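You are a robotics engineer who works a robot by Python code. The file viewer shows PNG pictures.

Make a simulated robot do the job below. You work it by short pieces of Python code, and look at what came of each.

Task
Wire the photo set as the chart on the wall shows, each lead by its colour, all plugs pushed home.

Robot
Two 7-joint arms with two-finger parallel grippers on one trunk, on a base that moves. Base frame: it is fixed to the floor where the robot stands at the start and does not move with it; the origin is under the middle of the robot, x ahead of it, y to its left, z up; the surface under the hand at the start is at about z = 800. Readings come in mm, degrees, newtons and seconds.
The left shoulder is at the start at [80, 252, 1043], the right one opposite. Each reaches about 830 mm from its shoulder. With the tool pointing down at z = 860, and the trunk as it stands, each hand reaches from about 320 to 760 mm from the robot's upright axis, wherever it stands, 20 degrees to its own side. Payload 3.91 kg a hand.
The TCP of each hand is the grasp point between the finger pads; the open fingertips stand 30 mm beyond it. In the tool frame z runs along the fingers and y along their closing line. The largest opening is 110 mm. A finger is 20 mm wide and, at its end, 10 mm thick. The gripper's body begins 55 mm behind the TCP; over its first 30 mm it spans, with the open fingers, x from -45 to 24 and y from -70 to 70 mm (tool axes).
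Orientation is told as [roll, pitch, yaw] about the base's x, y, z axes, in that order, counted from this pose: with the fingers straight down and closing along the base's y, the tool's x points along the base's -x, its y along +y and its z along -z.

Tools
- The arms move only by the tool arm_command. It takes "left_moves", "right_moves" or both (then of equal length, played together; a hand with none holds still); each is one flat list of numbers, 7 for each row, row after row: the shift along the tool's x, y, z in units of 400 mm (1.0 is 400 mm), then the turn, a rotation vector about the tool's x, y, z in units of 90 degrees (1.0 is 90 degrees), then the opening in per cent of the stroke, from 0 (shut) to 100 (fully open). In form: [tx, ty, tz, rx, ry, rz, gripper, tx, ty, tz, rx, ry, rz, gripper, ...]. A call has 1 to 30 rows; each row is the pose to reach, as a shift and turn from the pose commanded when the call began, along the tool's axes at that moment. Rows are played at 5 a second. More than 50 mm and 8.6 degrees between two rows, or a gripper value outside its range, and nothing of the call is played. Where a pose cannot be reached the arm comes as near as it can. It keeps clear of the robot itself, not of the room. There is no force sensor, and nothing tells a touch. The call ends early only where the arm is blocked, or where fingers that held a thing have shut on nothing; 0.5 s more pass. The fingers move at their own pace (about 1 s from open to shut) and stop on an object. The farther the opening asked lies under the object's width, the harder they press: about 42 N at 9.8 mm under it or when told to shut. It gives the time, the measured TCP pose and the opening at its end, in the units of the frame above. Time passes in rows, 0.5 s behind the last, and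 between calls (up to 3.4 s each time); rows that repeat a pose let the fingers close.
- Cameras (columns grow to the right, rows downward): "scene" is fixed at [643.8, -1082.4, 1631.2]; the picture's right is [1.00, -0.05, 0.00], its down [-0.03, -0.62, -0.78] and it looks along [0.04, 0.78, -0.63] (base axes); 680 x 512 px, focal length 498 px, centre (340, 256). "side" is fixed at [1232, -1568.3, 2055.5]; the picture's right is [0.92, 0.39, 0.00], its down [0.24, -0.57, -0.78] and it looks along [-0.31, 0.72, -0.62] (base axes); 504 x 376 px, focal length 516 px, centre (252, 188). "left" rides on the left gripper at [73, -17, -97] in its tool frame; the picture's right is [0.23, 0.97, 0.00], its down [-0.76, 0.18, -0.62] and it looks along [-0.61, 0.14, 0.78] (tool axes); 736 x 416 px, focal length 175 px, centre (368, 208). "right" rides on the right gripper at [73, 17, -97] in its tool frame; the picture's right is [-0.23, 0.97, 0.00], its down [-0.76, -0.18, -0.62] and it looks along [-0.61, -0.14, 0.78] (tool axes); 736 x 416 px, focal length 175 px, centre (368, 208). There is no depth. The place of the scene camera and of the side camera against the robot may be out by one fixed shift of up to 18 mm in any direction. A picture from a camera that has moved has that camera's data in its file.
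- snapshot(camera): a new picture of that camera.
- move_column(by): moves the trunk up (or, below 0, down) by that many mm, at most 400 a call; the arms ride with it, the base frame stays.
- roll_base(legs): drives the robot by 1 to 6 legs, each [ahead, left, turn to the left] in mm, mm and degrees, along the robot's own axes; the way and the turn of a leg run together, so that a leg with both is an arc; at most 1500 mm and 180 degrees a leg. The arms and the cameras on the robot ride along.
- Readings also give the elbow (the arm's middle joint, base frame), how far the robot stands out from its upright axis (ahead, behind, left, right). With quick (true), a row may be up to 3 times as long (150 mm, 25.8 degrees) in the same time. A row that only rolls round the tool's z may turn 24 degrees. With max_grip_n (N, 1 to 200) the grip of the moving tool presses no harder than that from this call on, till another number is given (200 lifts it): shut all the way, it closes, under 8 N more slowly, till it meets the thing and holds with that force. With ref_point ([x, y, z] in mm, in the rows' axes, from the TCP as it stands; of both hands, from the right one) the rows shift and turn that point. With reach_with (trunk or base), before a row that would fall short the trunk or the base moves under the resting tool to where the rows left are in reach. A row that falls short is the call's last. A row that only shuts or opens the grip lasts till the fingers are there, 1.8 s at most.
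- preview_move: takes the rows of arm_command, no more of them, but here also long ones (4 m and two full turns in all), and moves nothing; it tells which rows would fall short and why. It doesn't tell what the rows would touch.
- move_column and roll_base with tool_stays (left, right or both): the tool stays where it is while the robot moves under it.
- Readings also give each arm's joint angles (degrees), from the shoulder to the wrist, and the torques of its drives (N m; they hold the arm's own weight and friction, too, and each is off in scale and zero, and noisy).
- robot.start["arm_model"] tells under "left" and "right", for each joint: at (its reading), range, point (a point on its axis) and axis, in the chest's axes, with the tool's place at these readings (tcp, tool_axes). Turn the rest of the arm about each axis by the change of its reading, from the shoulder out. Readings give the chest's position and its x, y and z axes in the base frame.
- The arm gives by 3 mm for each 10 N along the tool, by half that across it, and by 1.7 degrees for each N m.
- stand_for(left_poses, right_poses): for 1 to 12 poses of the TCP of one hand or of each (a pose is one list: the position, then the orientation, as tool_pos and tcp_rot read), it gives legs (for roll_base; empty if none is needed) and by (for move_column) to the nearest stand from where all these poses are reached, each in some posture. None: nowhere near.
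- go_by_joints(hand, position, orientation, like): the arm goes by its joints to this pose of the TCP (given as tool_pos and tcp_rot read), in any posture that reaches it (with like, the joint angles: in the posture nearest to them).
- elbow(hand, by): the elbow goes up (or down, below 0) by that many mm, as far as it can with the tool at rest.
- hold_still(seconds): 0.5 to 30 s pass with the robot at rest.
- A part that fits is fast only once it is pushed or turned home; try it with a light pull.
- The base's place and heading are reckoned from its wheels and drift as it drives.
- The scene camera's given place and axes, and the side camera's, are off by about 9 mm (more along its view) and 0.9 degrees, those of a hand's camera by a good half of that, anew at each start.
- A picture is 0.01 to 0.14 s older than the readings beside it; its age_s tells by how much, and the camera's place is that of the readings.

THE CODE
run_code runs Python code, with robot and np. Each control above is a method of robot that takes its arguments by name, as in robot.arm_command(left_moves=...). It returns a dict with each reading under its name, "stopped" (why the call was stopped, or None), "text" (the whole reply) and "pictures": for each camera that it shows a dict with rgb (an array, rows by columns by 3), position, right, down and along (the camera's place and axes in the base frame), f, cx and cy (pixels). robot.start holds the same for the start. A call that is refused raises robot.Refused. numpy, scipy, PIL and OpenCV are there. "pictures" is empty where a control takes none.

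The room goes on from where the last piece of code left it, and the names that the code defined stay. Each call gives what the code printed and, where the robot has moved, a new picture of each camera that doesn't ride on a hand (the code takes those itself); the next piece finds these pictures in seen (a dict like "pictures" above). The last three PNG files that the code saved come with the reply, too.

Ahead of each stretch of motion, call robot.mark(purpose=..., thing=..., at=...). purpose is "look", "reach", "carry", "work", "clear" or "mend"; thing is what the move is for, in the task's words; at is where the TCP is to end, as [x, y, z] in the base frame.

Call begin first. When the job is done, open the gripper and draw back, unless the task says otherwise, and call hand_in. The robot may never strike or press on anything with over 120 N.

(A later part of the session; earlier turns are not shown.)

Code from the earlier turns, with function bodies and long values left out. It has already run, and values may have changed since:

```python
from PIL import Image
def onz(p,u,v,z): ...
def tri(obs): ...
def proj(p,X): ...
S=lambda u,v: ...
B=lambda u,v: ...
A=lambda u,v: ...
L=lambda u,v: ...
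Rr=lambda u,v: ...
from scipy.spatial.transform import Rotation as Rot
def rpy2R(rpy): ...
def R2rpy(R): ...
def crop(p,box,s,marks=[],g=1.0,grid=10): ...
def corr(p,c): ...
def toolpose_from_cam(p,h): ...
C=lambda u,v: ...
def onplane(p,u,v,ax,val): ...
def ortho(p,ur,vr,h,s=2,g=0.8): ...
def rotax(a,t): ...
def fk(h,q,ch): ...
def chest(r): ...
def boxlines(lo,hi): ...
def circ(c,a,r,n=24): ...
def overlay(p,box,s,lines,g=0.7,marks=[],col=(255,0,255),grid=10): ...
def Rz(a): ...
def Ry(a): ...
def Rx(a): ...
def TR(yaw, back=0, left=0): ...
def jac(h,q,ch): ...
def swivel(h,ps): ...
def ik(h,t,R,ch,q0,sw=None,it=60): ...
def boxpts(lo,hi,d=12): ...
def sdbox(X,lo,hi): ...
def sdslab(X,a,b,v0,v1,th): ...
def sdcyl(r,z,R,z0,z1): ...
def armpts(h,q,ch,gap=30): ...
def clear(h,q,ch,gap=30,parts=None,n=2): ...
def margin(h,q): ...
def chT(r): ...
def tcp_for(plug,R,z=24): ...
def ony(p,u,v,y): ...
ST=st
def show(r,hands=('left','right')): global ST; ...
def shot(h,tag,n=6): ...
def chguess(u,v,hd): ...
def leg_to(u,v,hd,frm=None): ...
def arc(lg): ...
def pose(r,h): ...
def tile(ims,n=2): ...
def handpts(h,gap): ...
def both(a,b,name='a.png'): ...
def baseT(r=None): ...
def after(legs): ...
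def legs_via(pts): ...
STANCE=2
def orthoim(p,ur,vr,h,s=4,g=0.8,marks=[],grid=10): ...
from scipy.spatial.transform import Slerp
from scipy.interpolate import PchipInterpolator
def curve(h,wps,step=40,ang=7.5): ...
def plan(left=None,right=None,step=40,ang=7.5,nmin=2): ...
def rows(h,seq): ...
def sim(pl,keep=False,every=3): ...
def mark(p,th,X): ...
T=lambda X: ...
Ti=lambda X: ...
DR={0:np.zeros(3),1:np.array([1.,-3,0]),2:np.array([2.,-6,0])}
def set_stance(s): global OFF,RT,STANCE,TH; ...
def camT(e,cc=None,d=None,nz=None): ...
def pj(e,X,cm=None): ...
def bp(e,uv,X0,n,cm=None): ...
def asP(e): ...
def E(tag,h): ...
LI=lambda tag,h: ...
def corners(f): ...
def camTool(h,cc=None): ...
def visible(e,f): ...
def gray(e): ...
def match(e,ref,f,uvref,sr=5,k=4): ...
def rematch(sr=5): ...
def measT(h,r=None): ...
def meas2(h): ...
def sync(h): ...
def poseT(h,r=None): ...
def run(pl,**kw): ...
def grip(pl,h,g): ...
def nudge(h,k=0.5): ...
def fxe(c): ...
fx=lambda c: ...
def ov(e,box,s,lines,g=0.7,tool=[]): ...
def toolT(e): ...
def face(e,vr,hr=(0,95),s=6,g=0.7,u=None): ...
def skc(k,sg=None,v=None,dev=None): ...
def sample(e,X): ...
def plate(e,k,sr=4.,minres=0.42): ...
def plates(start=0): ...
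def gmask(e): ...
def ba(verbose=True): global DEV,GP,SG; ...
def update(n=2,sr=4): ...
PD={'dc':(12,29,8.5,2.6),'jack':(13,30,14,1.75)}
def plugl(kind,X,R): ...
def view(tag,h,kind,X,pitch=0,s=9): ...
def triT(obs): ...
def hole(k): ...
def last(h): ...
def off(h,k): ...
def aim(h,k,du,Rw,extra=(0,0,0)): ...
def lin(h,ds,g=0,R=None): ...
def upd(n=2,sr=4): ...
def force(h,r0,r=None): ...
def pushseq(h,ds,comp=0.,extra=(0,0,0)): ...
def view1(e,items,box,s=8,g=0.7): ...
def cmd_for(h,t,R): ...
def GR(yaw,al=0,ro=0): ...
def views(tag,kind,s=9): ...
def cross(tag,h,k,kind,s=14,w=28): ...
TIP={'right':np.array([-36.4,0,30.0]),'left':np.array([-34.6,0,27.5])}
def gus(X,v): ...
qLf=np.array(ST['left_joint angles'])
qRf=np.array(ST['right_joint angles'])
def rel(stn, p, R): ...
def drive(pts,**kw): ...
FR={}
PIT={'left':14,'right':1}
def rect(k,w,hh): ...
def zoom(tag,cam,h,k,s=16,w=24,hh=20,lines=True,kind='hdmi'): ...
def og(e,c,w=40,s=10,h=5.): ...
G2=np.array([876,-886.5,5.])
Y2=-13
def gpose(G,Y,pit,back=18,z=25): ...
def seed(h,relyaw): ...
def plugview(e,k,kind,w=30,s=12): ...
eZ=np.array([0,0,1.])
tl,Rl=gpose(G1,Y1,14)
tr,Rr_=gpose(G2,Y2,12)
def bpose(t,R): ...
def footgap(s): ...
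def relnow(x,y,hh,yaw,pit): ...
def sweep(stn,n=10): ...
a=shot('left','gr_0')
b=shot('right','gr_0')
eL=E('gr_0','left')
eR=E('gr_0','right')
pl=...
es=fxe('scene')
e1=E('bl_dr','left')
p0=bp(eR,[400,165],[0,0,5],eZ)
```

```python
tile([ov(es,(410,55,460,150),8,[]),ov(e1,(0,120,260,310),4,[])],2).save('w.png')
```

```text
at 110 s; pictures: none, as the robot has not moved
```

```python
import os
print(os.getcwd(),[(f,os.path.getsize(f),Image.open(f).size) for f in os.listdir('.') if f.endswith('.png')])
ov(es,(400,55,470,150),8,[]).save('b.png')
```

```text
/workdir/runs/start0 [('r.png', 928545, (1472, 832)), ('a.png', 382854, (2080, 760)), ('c.png', 299668, (1440, 464)), ('s.png', 1579097, (1700, 1280)), ('w.png', 382854, (2080, 760)), ('l.png', 789055, (1472, 832)), ('left.png', 357579, (1500, 800)), ('b.png', 324977, (1440, 960)), ('right.png', 488034, (1500, 800))]
at 110 s; pictures: b.png
```

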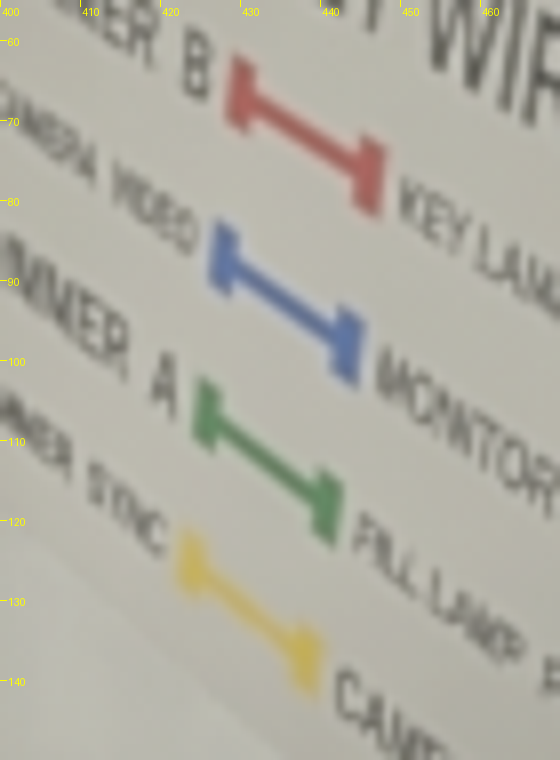

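```python
us=[]
for p1,p2 in[((171.5,149),(438.2,137.2)),((219,194.5),(423.8,125)),((131,179),(440.8,118.2)),((196.5,221.5),(425.7,106.5)),((78.5,221.5),(443.4,98))]:
    x,er=tri([(asP(e1),*p1),(asP(es),*p2)]);print(T(x),er);us.append(T(x)[0])
if min(us)>905:
    tr,Rr_=gpose(G2,-14,12)
    pl=plan(left=[((400,-742,190),GR(162,14),34),(tl+[0,0,36],Rl,30)],right=[((812,-884,125),GR(-14,12),34),(tr+[-4,0,36],Rr_,30)])
    mark('reach','green lead',tl)
    r=run(pl)
    a=shot('left','gr_1');b=shot('right','gr_1');both(a,b)
    tile([og(E(t,'left'),(361,-762)) for t in('gr_0','gr_1')]+[og(E(t,'right'),(860,-882)) for t in('gr_0','gr_1')],2).save('b.png')
```

```text
[ 912.  -239.   271.3] [0.4 0.4]
[ 912.2 -163.6  271.3] [0.5 0.5]
[ 912.5 -239.3  320.7] [0. 0.]
[ 911.3 -165.1  320.5] [1. 1.]
[ 914.  -237.3  368.5] [0.6 0.6]
t 112.1 stopped None base [358.1, -757.7, 40.1] trunk [-416.0, 99.0] chest [ 149.1 -822.   359.5] pitch 25.3
  left [ 373.6 -764.8   65.6] [ -0.1 -14.1 165.8] gap 31.7 q [ 137.  -11. -124.  111.  -63.   53.   64.] sw 41 [(146, 'fore', 'board'), (150, 'rail', 'board')]
  right [ 850.7 -881.9   64.4] [ -0.  -11.8 -13.9] gap 31.5 q [ 115.   32. -110.   60.  -91.   67. -114.] sw 18 [(27, 'box', 'wall'), (36, 'rail', 'wall')]
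   err [ 2.2 -1.5  0.3  0.1  0.1 -0.2] [ 1.3 -0.1  1.1  0.  -0.  -0.3] tq [12.0, 3.38, 6.39, -1.88, -0.05, 0.19, 0.02]
   err [ 1.2 -1.  -1.1  0.   0.2  0.1] [ 0.9 -1.   0.   0.   0.2  0.2] tq [21.02, -0.73, 6.72, -1.11, -0.18, -0.13, 0.11]
["left joints allow a turn about the tool's z of: [240.0, 0.0]", "right joints allow a turn about the tool's z of: [280.0, -50.0]"]
at 112 s; pictures: scene, side, a.png, b.png
```

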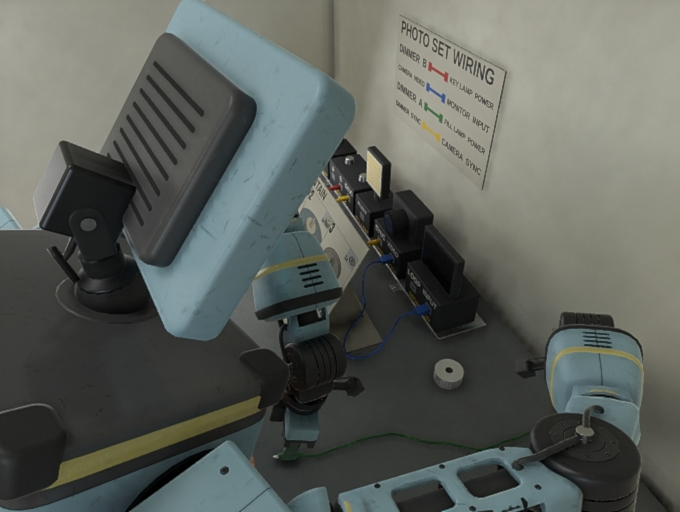

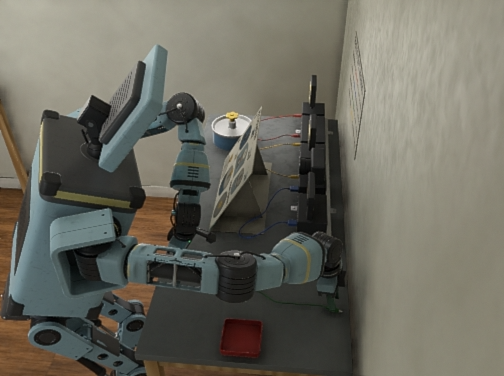

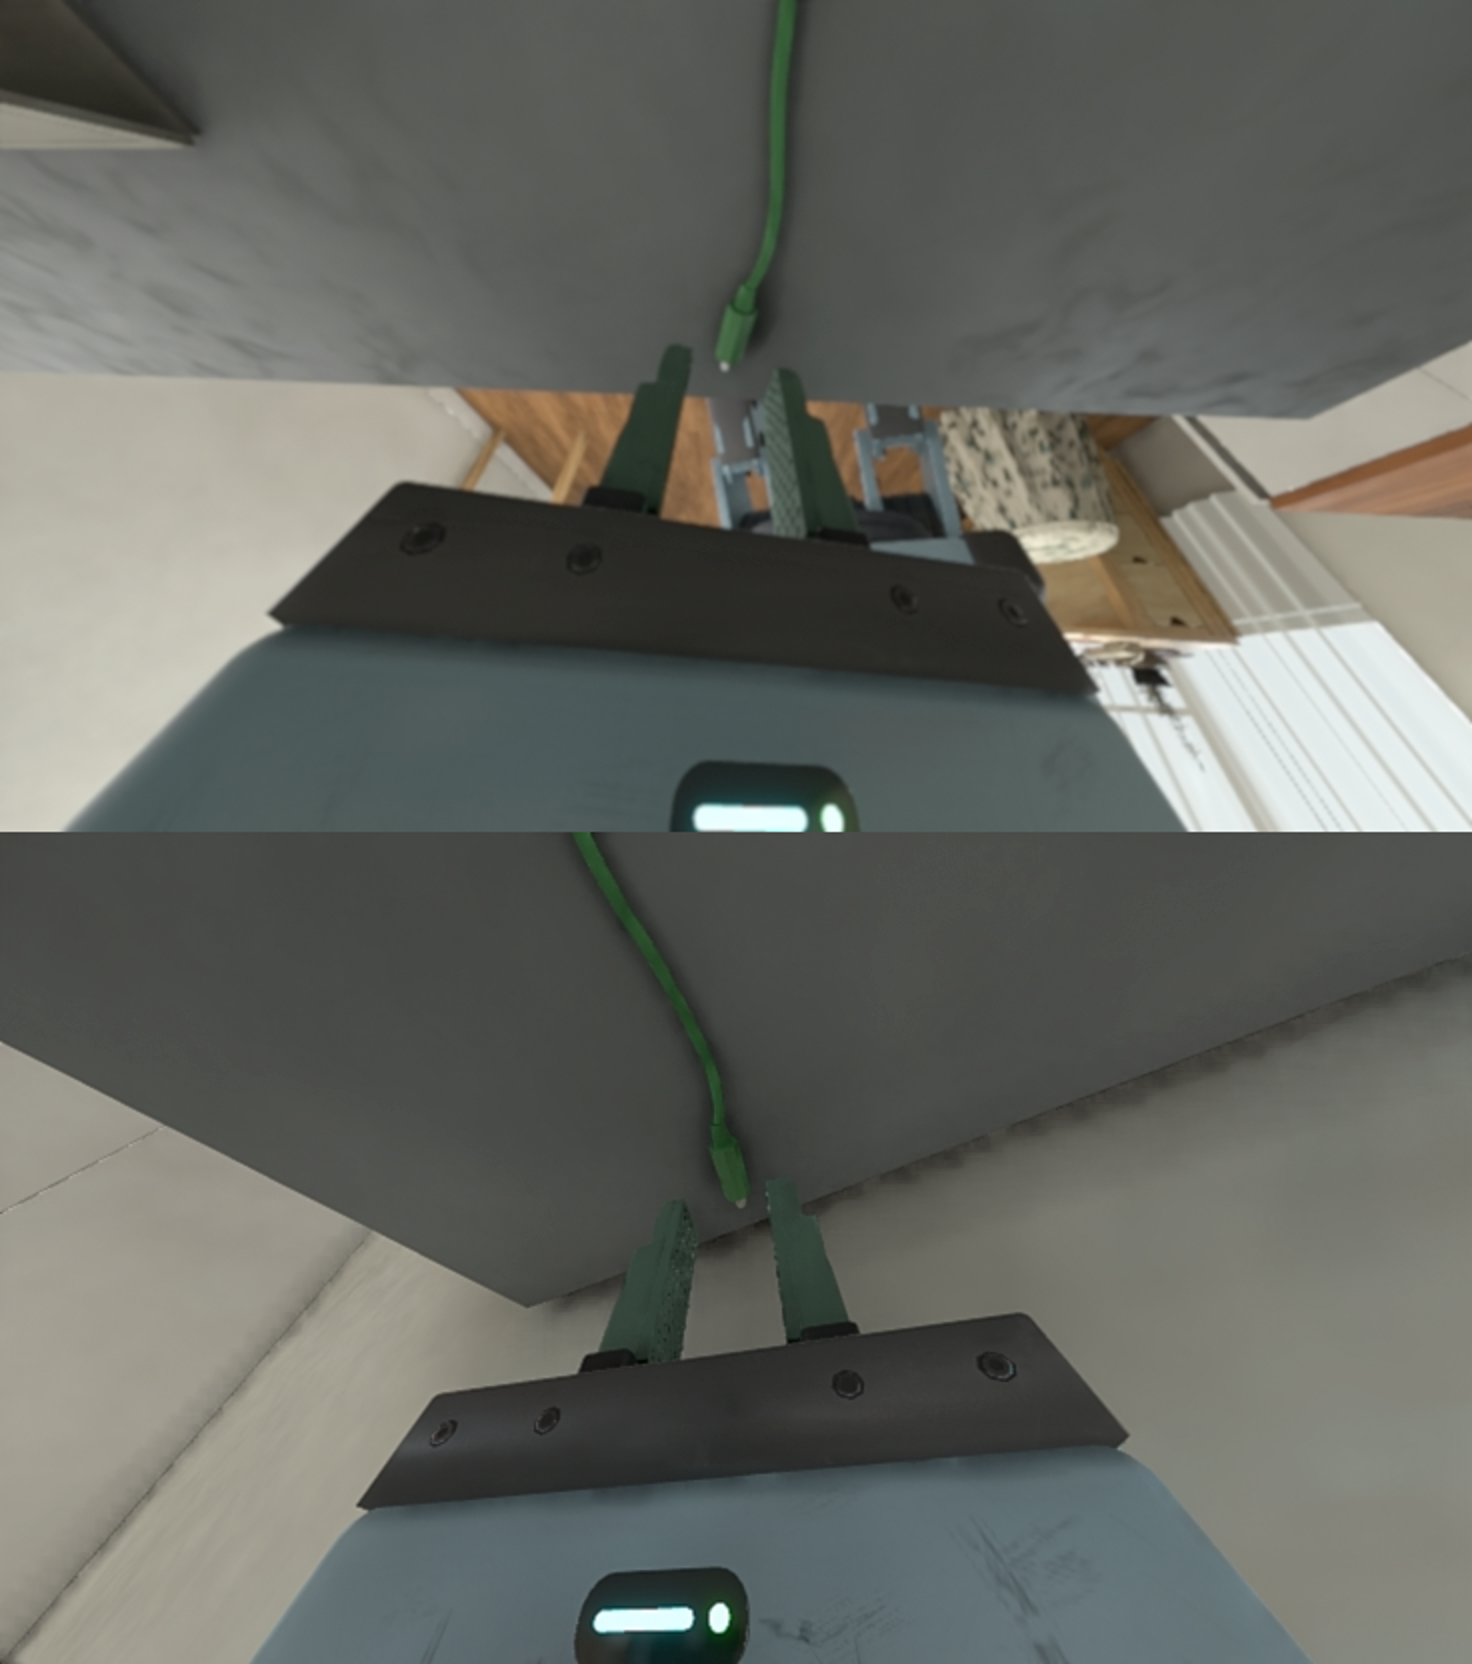

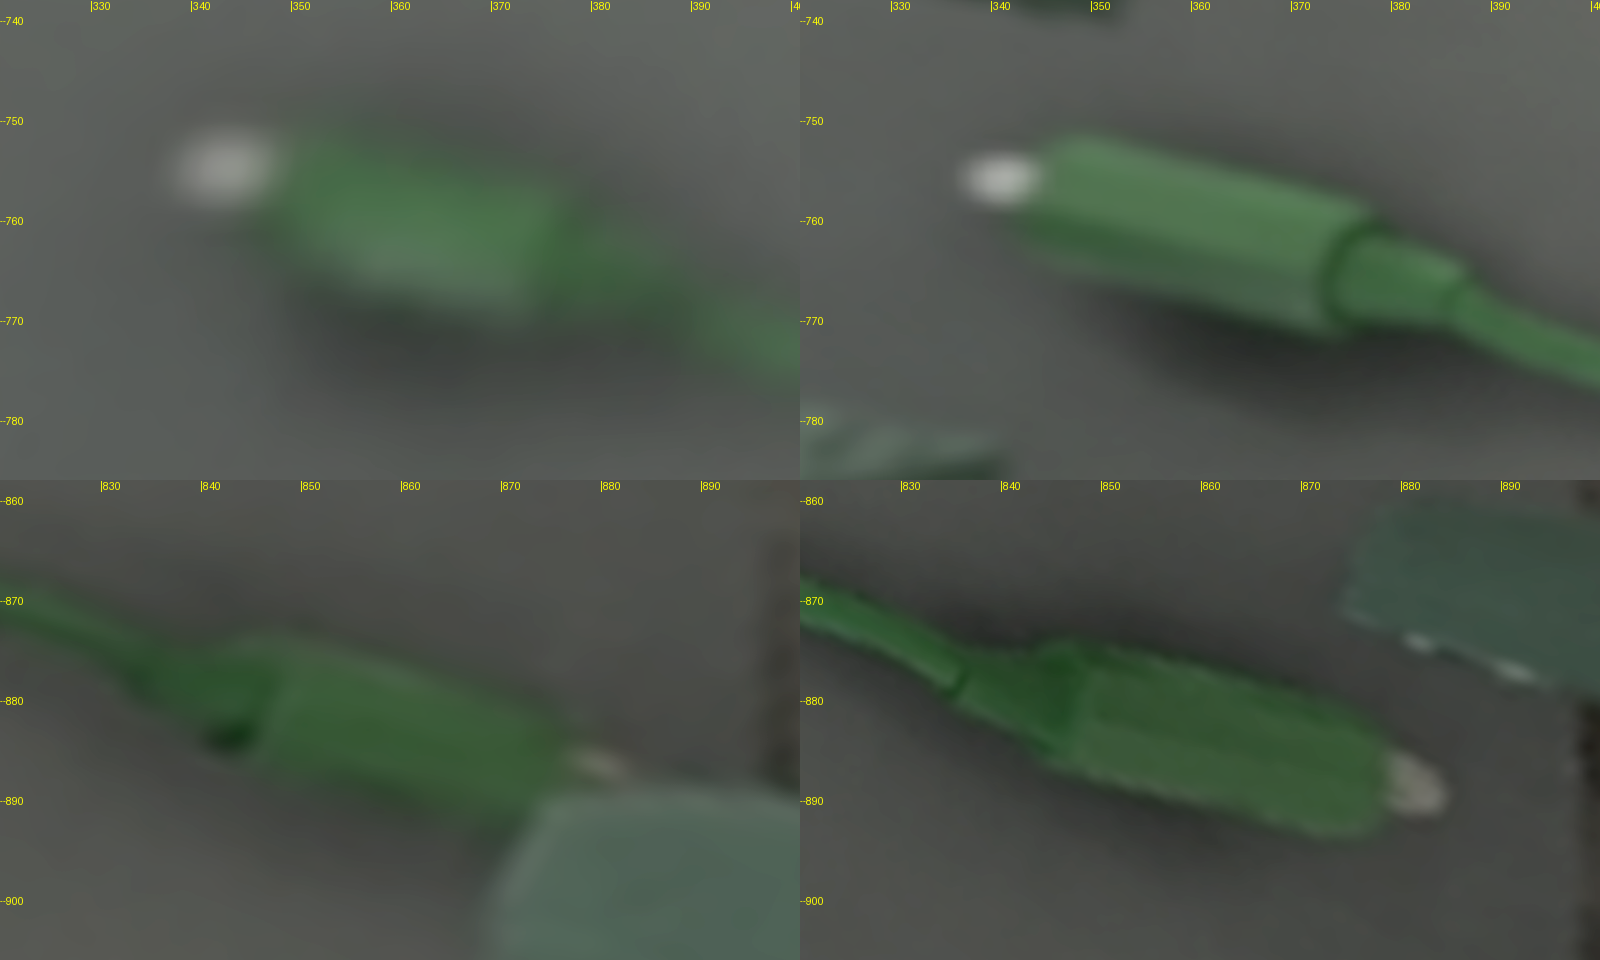

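```python
G1=np.array([346.8,-757.8,5.]);Y1=165.4;G2=np.array([874.3,-887.4,5.]);Y2=-14.3
print(PD)
for stn in [(245,-170,10),(200,-170,10),(170,-170,10),(200,-170,0)]:
    ch=chguess(*stn);print(stn)
    for h,k,ps_ in(('left','A',(8,)),('right','FILL',(5,8,11))):
        for p in ps_:
            o=[]
            for du in(-12.5,0):
                t,R=gpose(hole(k)+[du,0,0],0,p,17.5,25.5)
                q,e=ik(h,t,R,ch,qLf if h=='left' else qRf,17);o.append(clear(h,q,ch,14,n=2))
            print('  ',h,p,q.round(0),int(margin(h,q).min()),o)
```

```text
{'dc': (12, 29.5, 8.5, 2.7), 'jack': (12, 30, 14, 1.75)}
(245, -170, 10)
   left 8 [ 121.   31. -113.  105.  -98.   66. -114.] 34 [[(19, 'fing', 'dev'), (42, 'box', 'lampK')], [(7, 'fing', 'dev'), (34, 'rail', 'lampK')]]
   right 5 [ 121.   26. -113.  108.  -97.   69.  -87.] 34 [[(19, 'fing', 'dev'), (21, 'box', 'lampF')], [(7, 'fing', 'dev'), (9, 'box', 'lampF')]]
   right 8 [ 121.   27. -113.  111. -101.   70.  -84.] 33 [[(19, 'fing', 'dev'), (26, 'box', 'lampF')], [(7, 'fing', 'dev'), (13, 'box', 'lampF')]]
   right 11 [ 121.   26. -113.  113. -105.   70.  -80.] 31 [[(18, 'fore', 'board'), (19, 'fing', 'dev')], [(7, 'fing', 'dev'), (18, 'box', 'lampF')]]
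(200, -170, 10)
   left 8 [ 119.   26. -112.   93.  -94.   66. -122.] 35 [[(19, 'fing', 'dev'), (42, 'box', 'lampK')], [(7, 'fing', 'dev'), (34, 'rail', 'lampK')]]
   right 5 [ 120.   26. -112.   99.  -94.   69.  -96.] 35 [[(19, 'fing', 'dev'), (21, 'box', 'lampF')], [(7, 'fing', 'dev'), (9, 'box', 'lampF')]]
   right 8 [ 120.   26. -112.  101.  -98.   69.  -92.] 34 [[(14, 'fore', 'board'), (19, 'fing', 'dev')], [(7, 'fing', 'dev'), (13, 'box', 'lampF')]]
   right 11 [ 120.   26. -113.  104. -102.   69.  -89.] 34 [[(7, 'fore', 'board'), (19, 'fing', 'dev')], [(7, 'fing', 'dev'), (14, 'fore', 'board')]]
(170, -170, 10)
   left 8 [ 118.   23. -111.   85.  -92.   66. -127.] 36 [[(19, 'fing', 'dev'), (42, 'box', 'lampK')], [(7, 'fing', 'dev'), (34, 'rail', 'lampK')]]
   right 5 [ 119.   24. -111.   92.  -92.   69. -102.] 35 [[(11, 'fore', 'board'), (19, 'fing', 'dev')], [(7, 'fing', 'dev'), (9, 'box', 'lampF')]]
   right 8 [ 120.   25. -112.   95.  -96.   69.  -98.] 35 [[(5, 'fore', 'board'), (19, 'fing', 'dev')], [(7, 'fing', 'dev'), (11, 'fore', 'board')]]
   right 11 [ 120.   25. -112.   97. -100.   68.  -95.] 35 [[(-1, 'fore', 'board'), (19, 'fing', 'dev')], [(4, 'fore', 'board'), (7, 'fing', 'dev')]]
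(200, -170, 0)
   left 8 [ 122.   42. -114.  105.  -98.   66. -115.] 32 [[(19, 'fing', 'dev'), (42, 'box', 'lampK')], [(7, 'fing', 'dev'), (34, 'rail', 'lampK')]]
   right 5 [ 119.   11. -110.   87.  -91.   69. -104.] 34 [[(8, 'fore', 'board'), (19, 'fing', 'dev')], [(7, 'fing', 'dev'), (9, 'box', 'lampF')]]
   right 8 [ 119.   12. -110.   90.  -95.   69. -100.] 34 [[(1, 'fore', 'board'), (19, 'fing', 'dev')], [(7, 'fing', 'dev'), (7, 'fore', 'board')]]
   right 11 [ 119.   12. -111.   92.  -99.   68.  -97.] 35 [[(-2, 'fore', 'board'), (19, 'fing', 'dev')], [(1, 'fore', 'board'), (7, 'fing', 'dev')]]
at 112 s; pictures: none, as the robot has not moved
```

```python
tl,Rl=gpose(G1,Y1,8,17,25.3);tr,Rr_=gpose(G2,Y2,8,18,25.3)
cl=(cmd_for('left',tl,Rl)[0]+tl)/2;cr=(cmd_for('right',tr,Rr_)[0]+tr)/2+[0,0,0.3]
print(tl,cl,tr,cr)
pl={'left':[(cl+[1,0,24],GR(Y1,11),30),(cl+[0,0,11],Rl,30),(cl+[0,0,3],Rl,30),(cl,Rl,30)],'right':[(cr+[-1.5,0,24],GR(Y2,10),30),(cr+[0,0,11],Rr_,30),(cr+[0,0,3],Rr_,30),(cr,Rr_,30)]}
sim(pl,True,4)
if 'every row' in robot.preview_move(**{h+'_moves':rows(h,x) for h,x in pl.items()})['text']:
    mark('reach','green lead',tl)
    r=run(grip(pl,['left','right'],0))
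    a=shot('left','gr_2');b=shot('right','gr_2');both(a,b)
    ims=[]
    for h,G in(('left',G1),('right',G2)):
        e=E('gr_2',h);t,R=toolT(e);FR[h]=R.T@(G-t);print(h,t,FR[h]);FR[h][1]=0;PIT[h]=8;TIP[h]=FR[h]+Ry(8)@[-8.5,0,0]
        ims.append(ov(e,(335,160,400,235),12,[],0.6,tool=plugl('dc',FR[h],Ry(8))))
    tile(ims,2).save('b.png')
```

```text
[ 366.7 -763.    30.1] [ 366.  -762.9   29.5] [ 853.4 -882.1   30.1] [ 853.  -881.6   30.3]
left 3 [ 366.  -762.9   29.5] [ 134.  -12. -128.  115.  -78.   47.   75.] m 10 sw 41 [(143, 'fore', 'board'), (146, 'rail', 'board')]
right 3 [ 853.  -881.6   30.3] [ 110.   29. -109.   50.  -87.   67. -120.] m 37 sw 18 [(20, 'box', 'wall'), (29, 'rail', 'wall')]
every row is in reach
t 113.8 stopped None base [358.1, -757.7, 40.1] trunk [-416.0, 99.0] chest [ 149.8 -821.6  360.9] pitch 25.1
  left [ 368.  -764.5   29.6] [  0.2  -8.1 165.3] gap 11.5 q [ 130.  -10. -126.  114.  -81.   51.   76.] sw 36 [(136, 'fore', 'board'), (145, 'rail', 'board')]
  right [ 852.7 -882.6   30.4] [  0.   -7.8 -14.3] gap 11.5 q [ 110.   29. -109.   50.  -87.   67. -120.] sw 18 [(19, 'box', 'wall'), (28, 'rail', 'wall')]
   err [ 2.  -1.6  0.1 -0.2  0.1 -0.1] [ 0.  -0.5  1.6 -0.1  0.3  0. ] tq [12.08, 1.23, 6.73, -1.13, 0.0, 0.19, 0.02]
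   err [-0.3 -1.   0.   0.   0.2  0. ] [-1.3 -0.7  0.1 -0.1  0.1  0.1] tq [20.71, -1.69, 5.44, -0.55, 0.08, -0.31, -0.07]
["left joints allow a turn about the tool's z of: [250.0, -60.0]", "right joints allow a turn about the tool's z of: [290.0, -50.0]"]
left [ 366.1 -763.4   31.1] [-16.1  -0.7  28.7]
right [ 851.7 -882.3   30.4] [-19.4   0.6  28.4]
at 114 s; pictures: scene, side, a.png, b.png
```

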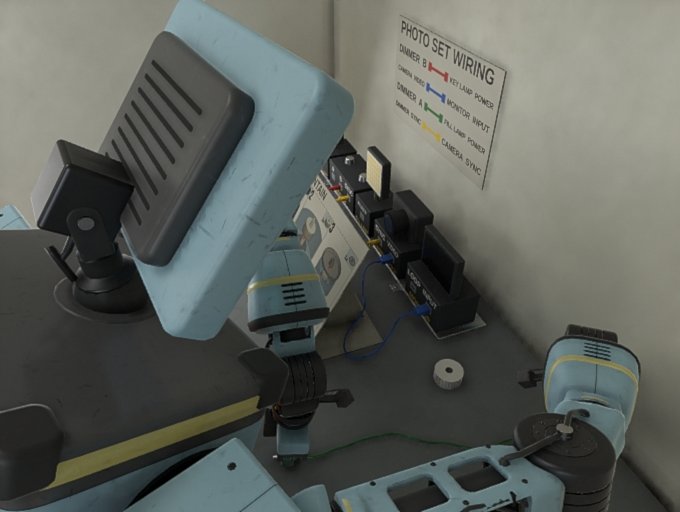

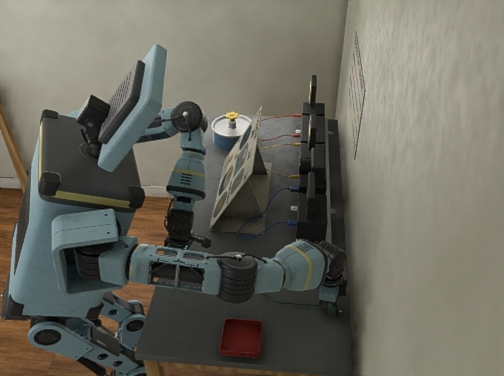

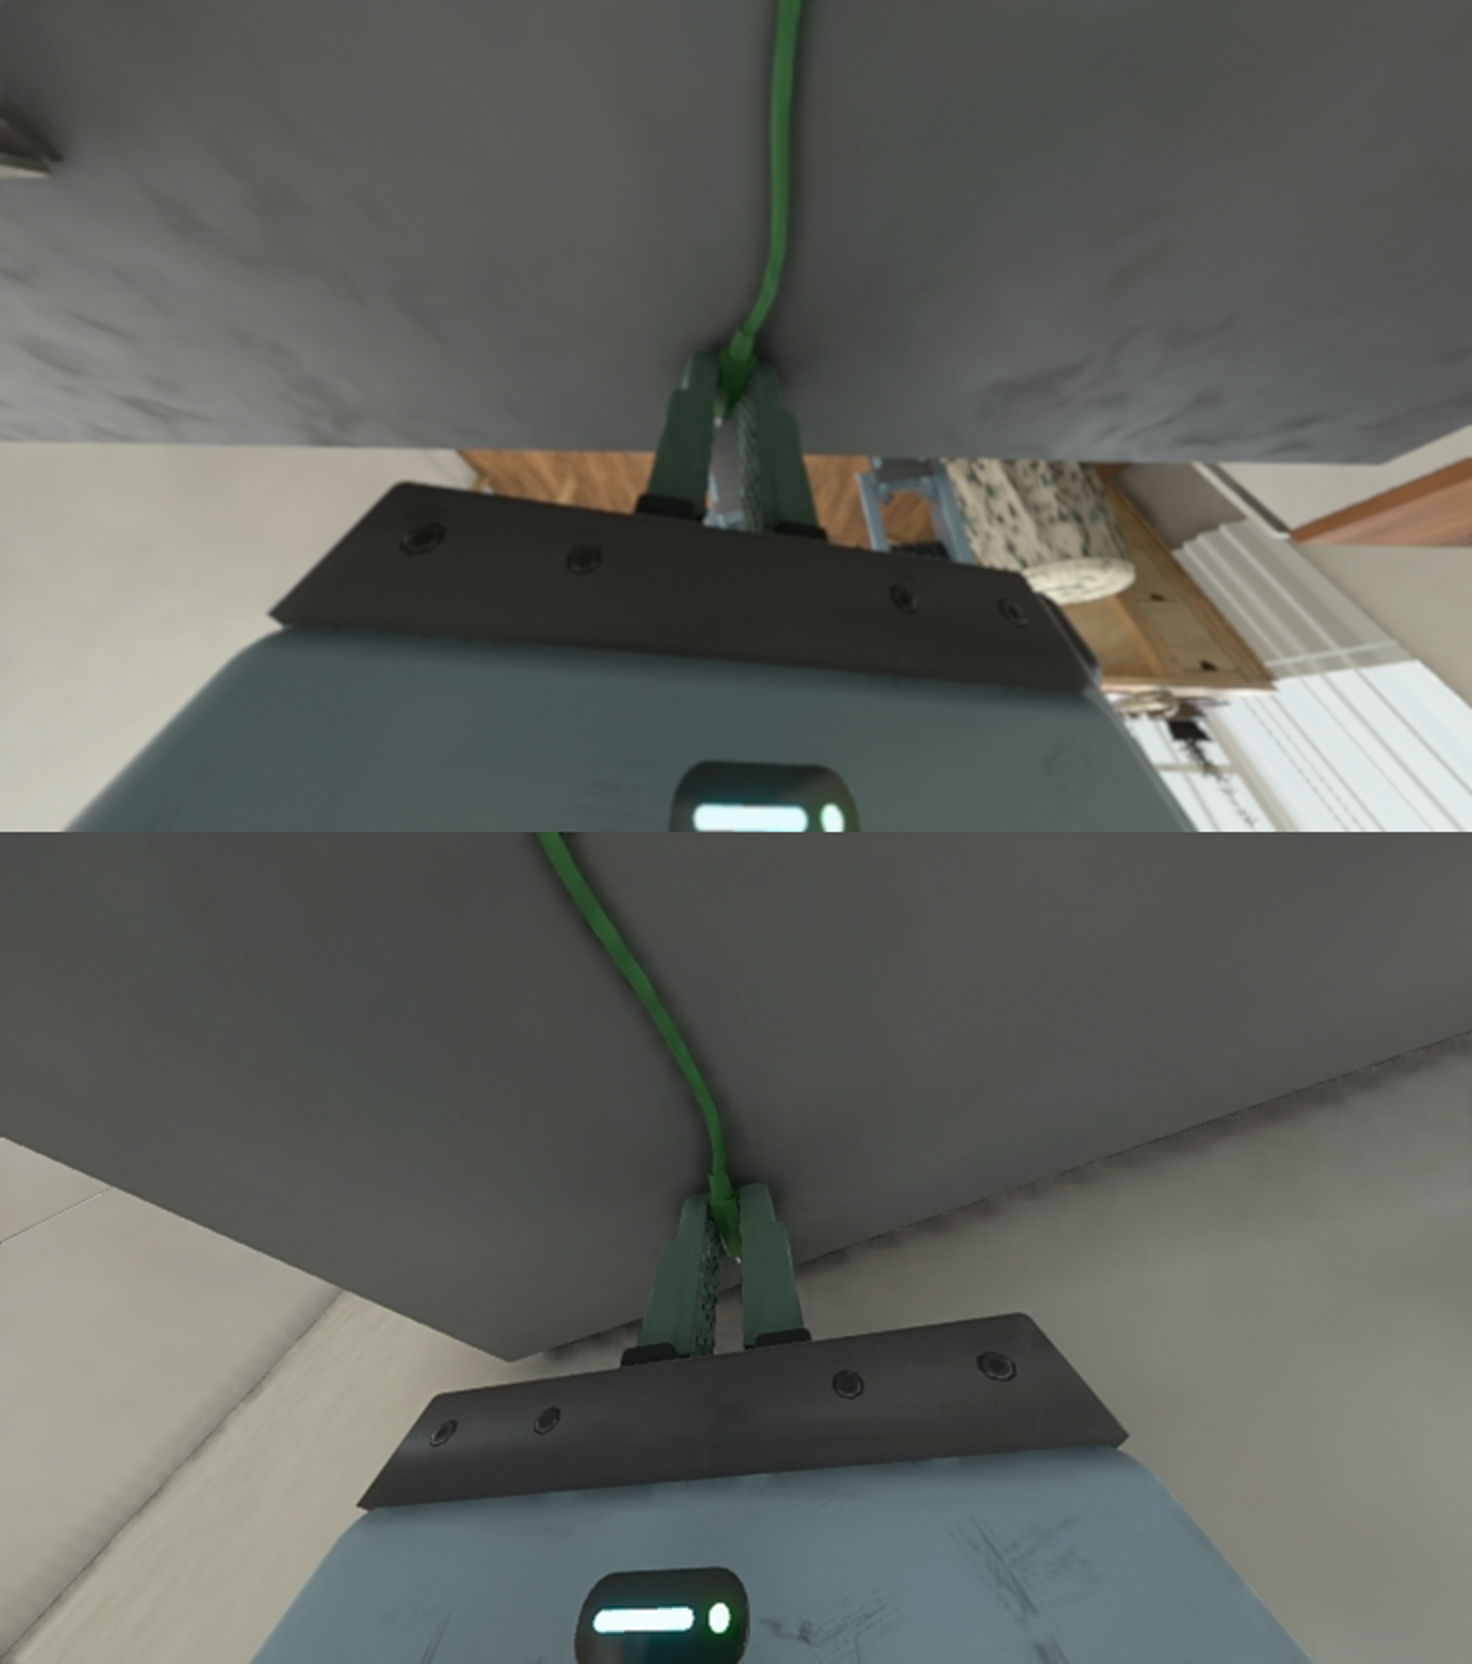

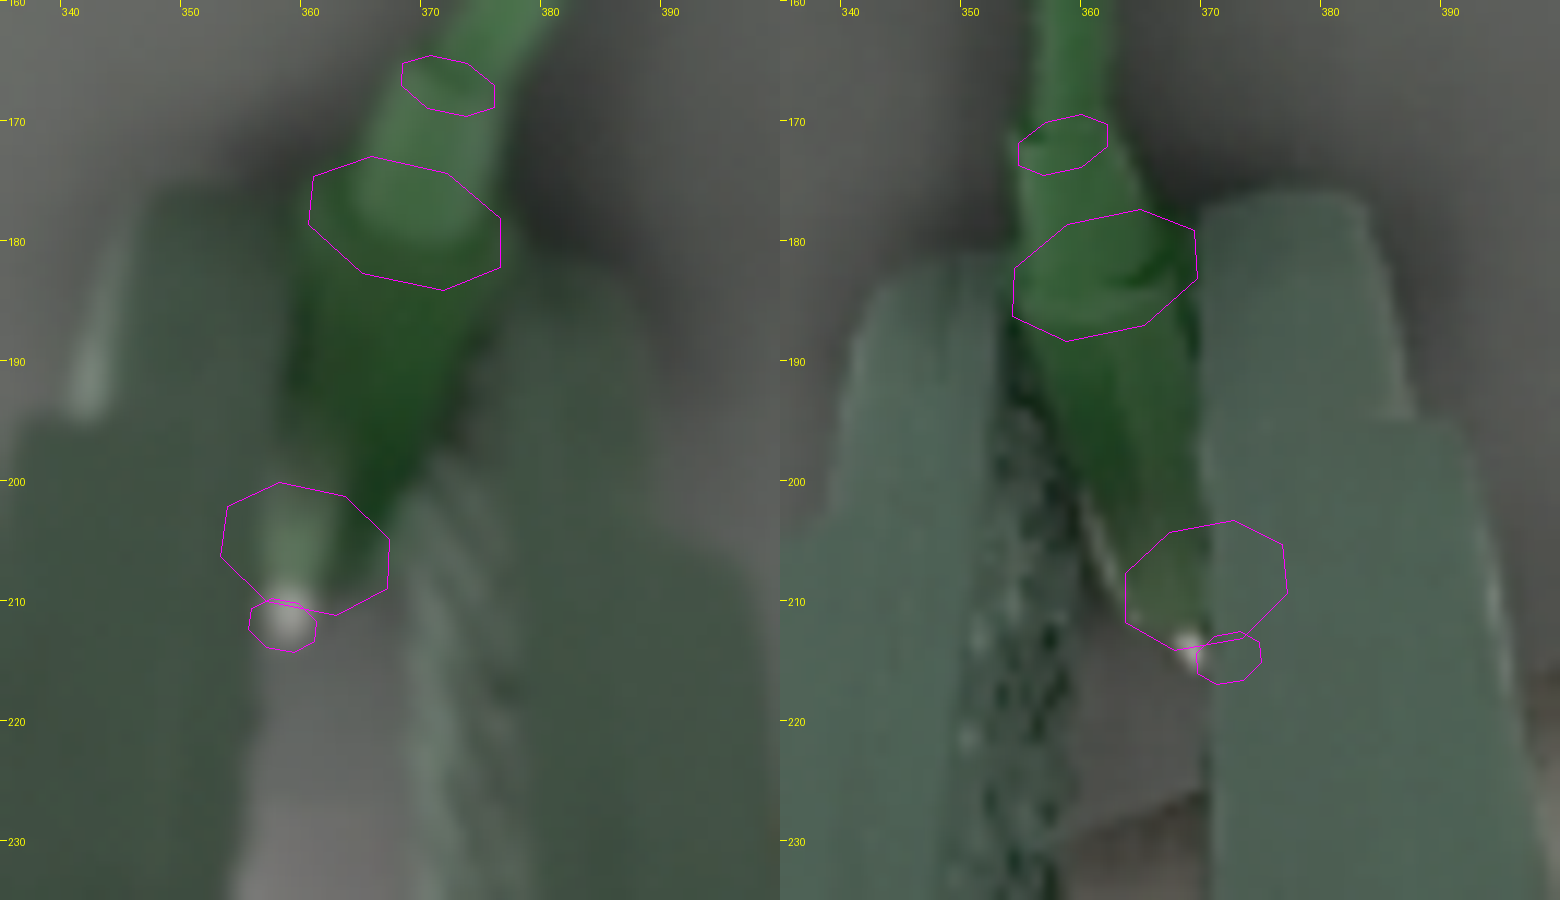

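```python
for h in('left','right'): nudge(h,0.5)
pL,pR=poseT('left')[0],poseT('right')[0];m0=(pL+pR)/2;d0=np.linalg.norm(pL-pR);a0=np.degrees(np.arctan2(*(pL-pR)[[1,0]]))
bb=baseT();m1=Rz(bb[2])@[415,0,0]+[bb[0],bb[1],0];a1=bb[2]+88
wl=[];wr=[]
for f,hh,pit in[(0.01,70,8),(0.15,150,9),(0.42,240,10),(0.72,312,11),(1,362,12)]:
    m=m0+(m1-m0)*f;m[2]=hh;an=a0+(a1-a0)*f;dv=Rz(an)@[d0/2-0.5,0,0]
    wl.append((m+dv,GR(Y1+an-a0,pit),0));wr.append((m-dv,GR(Y2+an-a0,pit),0))
# one common clock for both hands so that their spacing stays the same
n=11;w=np.ones(n);w[0]=w[-1]=0.5;xs=np.cumsum(w)/w.sum();kn=np.array([0,0.1,0.31,0.56,0.79,1])
pl={}
for h,ws in(('left',wl),('right',wr)):
    t0_,R0_=poseT(h);f=PchipInterpolator(kn,np.array([t0_]+[x[0] for x in ws]));sl=Slerp(kn,Rot.from_matrix([R0_]+[x[1] for x in ws]))
    pl[h]=[(f(x),sl(min(x,1)).as_matrix(),0) for x in xs]
print(d0,[round(np.linalg.norm(a[0]-b[0])) for a,b in zip(pl['left'],pl['right'])],[[round(np.linalg.norm(a[0]-b[0])) for a,b in zip(s,s[1:])] for s in pl.values()])
sim(pl,True,2)
```

```text
500.3204036783106 [500, 499, 500, 499, 498, 499, 499, 499, 499, 499, 499] [[40, 47, 49, 53, 54, 53, 52, 47, 44, 21], [39, 41, 42, 45, 46, 47, 50, 49, 50, 25]]
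left 1 [ 365.7 -753.3   89.5] [ 137.   -5. -119.  119.  -74.   55.   71.] m 18 sw 36 [(153, 'rail', 'board'), (160, 'fore', 'board')]
left 3 [ 361.1 -694.9  164.8] [ 146.    8. -115.  126.  -65.   62.   54.] m 17 sw 36 [(143, 'rail', 'board'), (152, 'cam', 'board')]
left 5 [ 362.4 -616.7  236.6] [ 156.   23. -116.  129.  -57.   72.   28.] m 13 sw 36 [(142, 'cam', 'board'), (150, 'rail', 'board')]
left 7 [ 376.  -534.8  300.8] [ 168.   33. -123.  124.  -53.   81.   -4.] m 2 sw 36 [(161, 'cam', 'board'), (166, 'rail', 'board')]
left 9 [ 400.  -463.5  351.4] [ 175.   37. -130.  114.  -54.   87.  -33.] m -4 sw 36 [(173, 'fing', 'board'), (175, 'rail', 'strut')]
left 10 [ 407.6 -447.6  362. ] [ 176.   37. -132.  111.  -55.   88.  -40.] m -5 sw 36 [(172, 'fing', 'board'), (176, 'rail', 'strut')]
right 1 [ 847.1 -884.4   89.4] [ 117.   32. -110.   59.  -86.   71. -114.] m 36 sw 18 [(26, 'box', 'wall'), (33, 'rail', 'wall')]
right 3 [ 816.4 -898.1  164.8] [ 128.   39. -113.   73.  -85.   78.  -99.] m 34 sw 18 [(57, 'box', 'wall'), (57, 'rail', 'wall')]
right 5 [ 763.8 -913.4  236.6] [ 140.   44. -116.   88.  -82.   85.  -80.] m 29 sw 18 [(102, 'rail', 'wall'), (112, 'box', 'wall')]
right 7 [ 691.1 -921.9  300.8] [ 152.   47. -117.  101.  -75.   93.  -58.] m 17 sw 18 [(167, 'rail', 'wall'), (188, 'box', 'wall')]
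right 9 [ 606.4 -918.   351.4] [ 160.   47. -113.  111.  -65.  100.  -33.] m 9 sw 18 [(248, 'rail', 'wall'), (273, 'fore', 'wall')]
right 10 [ 583.4 -914.9  362. ] [ 162.   46. -111.  114.  -62.  102.  -26.] m 8 sw 18 [(270, 'rail', 'wall'), (278, 'cam', 'board')]
every row is in reach
at 114 s; pictures: scene, side
```

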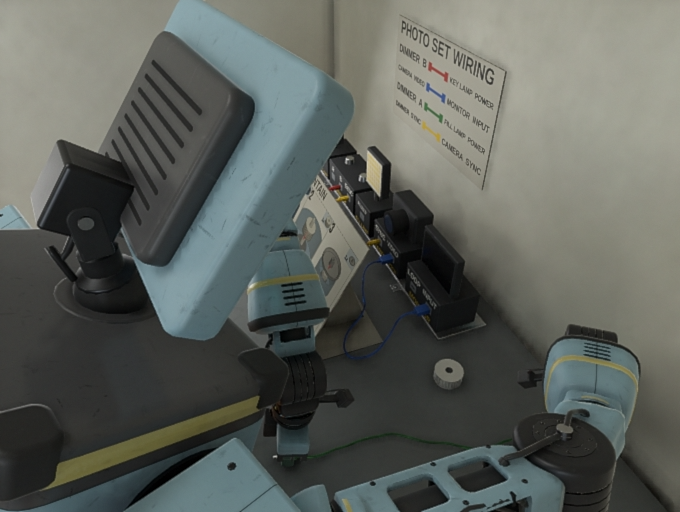

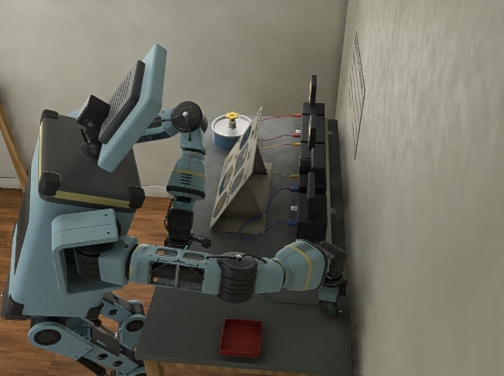

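```python
P=bp(E('bl_dr','right'),[(300,145.5),(312,143),(330,133.5),(350,123),(368,119),(390,123),(408,123.5),(428,127),(445,121),(460,114),(480,104),(492,101),(502,101)],[0,0,1.5],eZ)
Lc=np.linalg.norm(np.diff(P,axis=0),axis=1).sum();Sp=np.linalg.norm(P[0]-P[-1]);print(Lc,Sp,np.sqrt(3*Sp*(Lc-Sp)/8))
ex=float(np.clip(Lc-Sp-11,0,8));print(ex)
wl=[];wr=[]
for f,hh,pit in[(0.01,70,8),(0.15,150,9),(0.42,240,10),(0.72,312,11),(1,365,12)]:
    m=m0+(m1-m0)*f;m[2]=hh;an=a0+(a1-a0)*f;dv=Rz(an)@[d0/2+ex*f/2,0,0]
    wl.append((m+dv,GR(Y1+an-a0,pit),0));wr.append((m-dv,GR(Y2+an-a0,pit),0))
n=13;w=np.ones(n);w[0]=w[-1]=0.5;xs=np.cumsum(w)/w.sum()
pl={}
for h,ws in(('left',wl),('right',wr)):
    t0_,R0_=poseT(h);f=PchipInterpolator(kn,np.array([t0_]+[x[0] for x in ws]));sl=Slerp(kn,Rot.from_matrix([R0_]+[x[1] for x in ws]))
    pl[h]=[(f(x),sl(min(x,1)).as_matrix(),0) for x in xs]
mark('carry','green lead',wl[-1][0])
r=run(pl)
a=shot('left','gr_up');b=shot('right','gr_up');both(a,b)
es=fxe('side');pL,pR=measT('left')[0],measT('right')[0]
ls=[np.array([[*pL[:2],hh],[*pR[:2],hh]]) for hh in(262,300)]
c=pj(es,ls[1].mean(0)).astype(int);ov(es,(c[0]-55,c[1]-65,c[0]+55,c[1]+65),8,ls).save('b.png')
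```

```text
504.1465845598854 488.064699233116 54.252881922683954
5.081885326769395
t 116.9 stopped None base [358.1, -757.7, 40.1] trunk [-416.0, 99.0] chest [ 150.2 -821.4  360.9] pitch 25.2
  left [ 403.  -444.5  367. ] [ -0.1 -12.1 109.5] gap 11.4 q [ 156.   46. -104.  111.  -65.  105.  -31.] sw 13 [(178, 'fing', 'board'), (183, 'rail', 'strut')]
  right [ 584.4 -916.7  364.6] [  0.  -12.2 -70. ] gap 11.4 q [ 156.   48. -104.  113.  -64.  106.  -25.] sw 13 [(268, 'rail', 'wall'), (281, 'cam', 'board')]
   err [-3.5  0.2  2.   0.1 -0.1 -0.2] [-4.3  0.1  2.8  0.1 -0.  -0.2] tq [11.83, -4.21, 7.29, -4.01, -0.32, 0.32, 0.08]
   err [-0.2  1.  -0.4 -0.2 -0.1 -0. ] [-1.5  0.1 -0.1 -0.2 -0.1  0.1] tq [13.03, -5.14, 7.33, -3.56, -0.05, 0.28, -0.04]
["left joints allow a turn about the tool's z of: [140.0, -210.0]", "right joints allow a turn about the tool's z of: [200.0, -150.0]"]
at 117 s; pictures: scene, side, a.png, b.png
```

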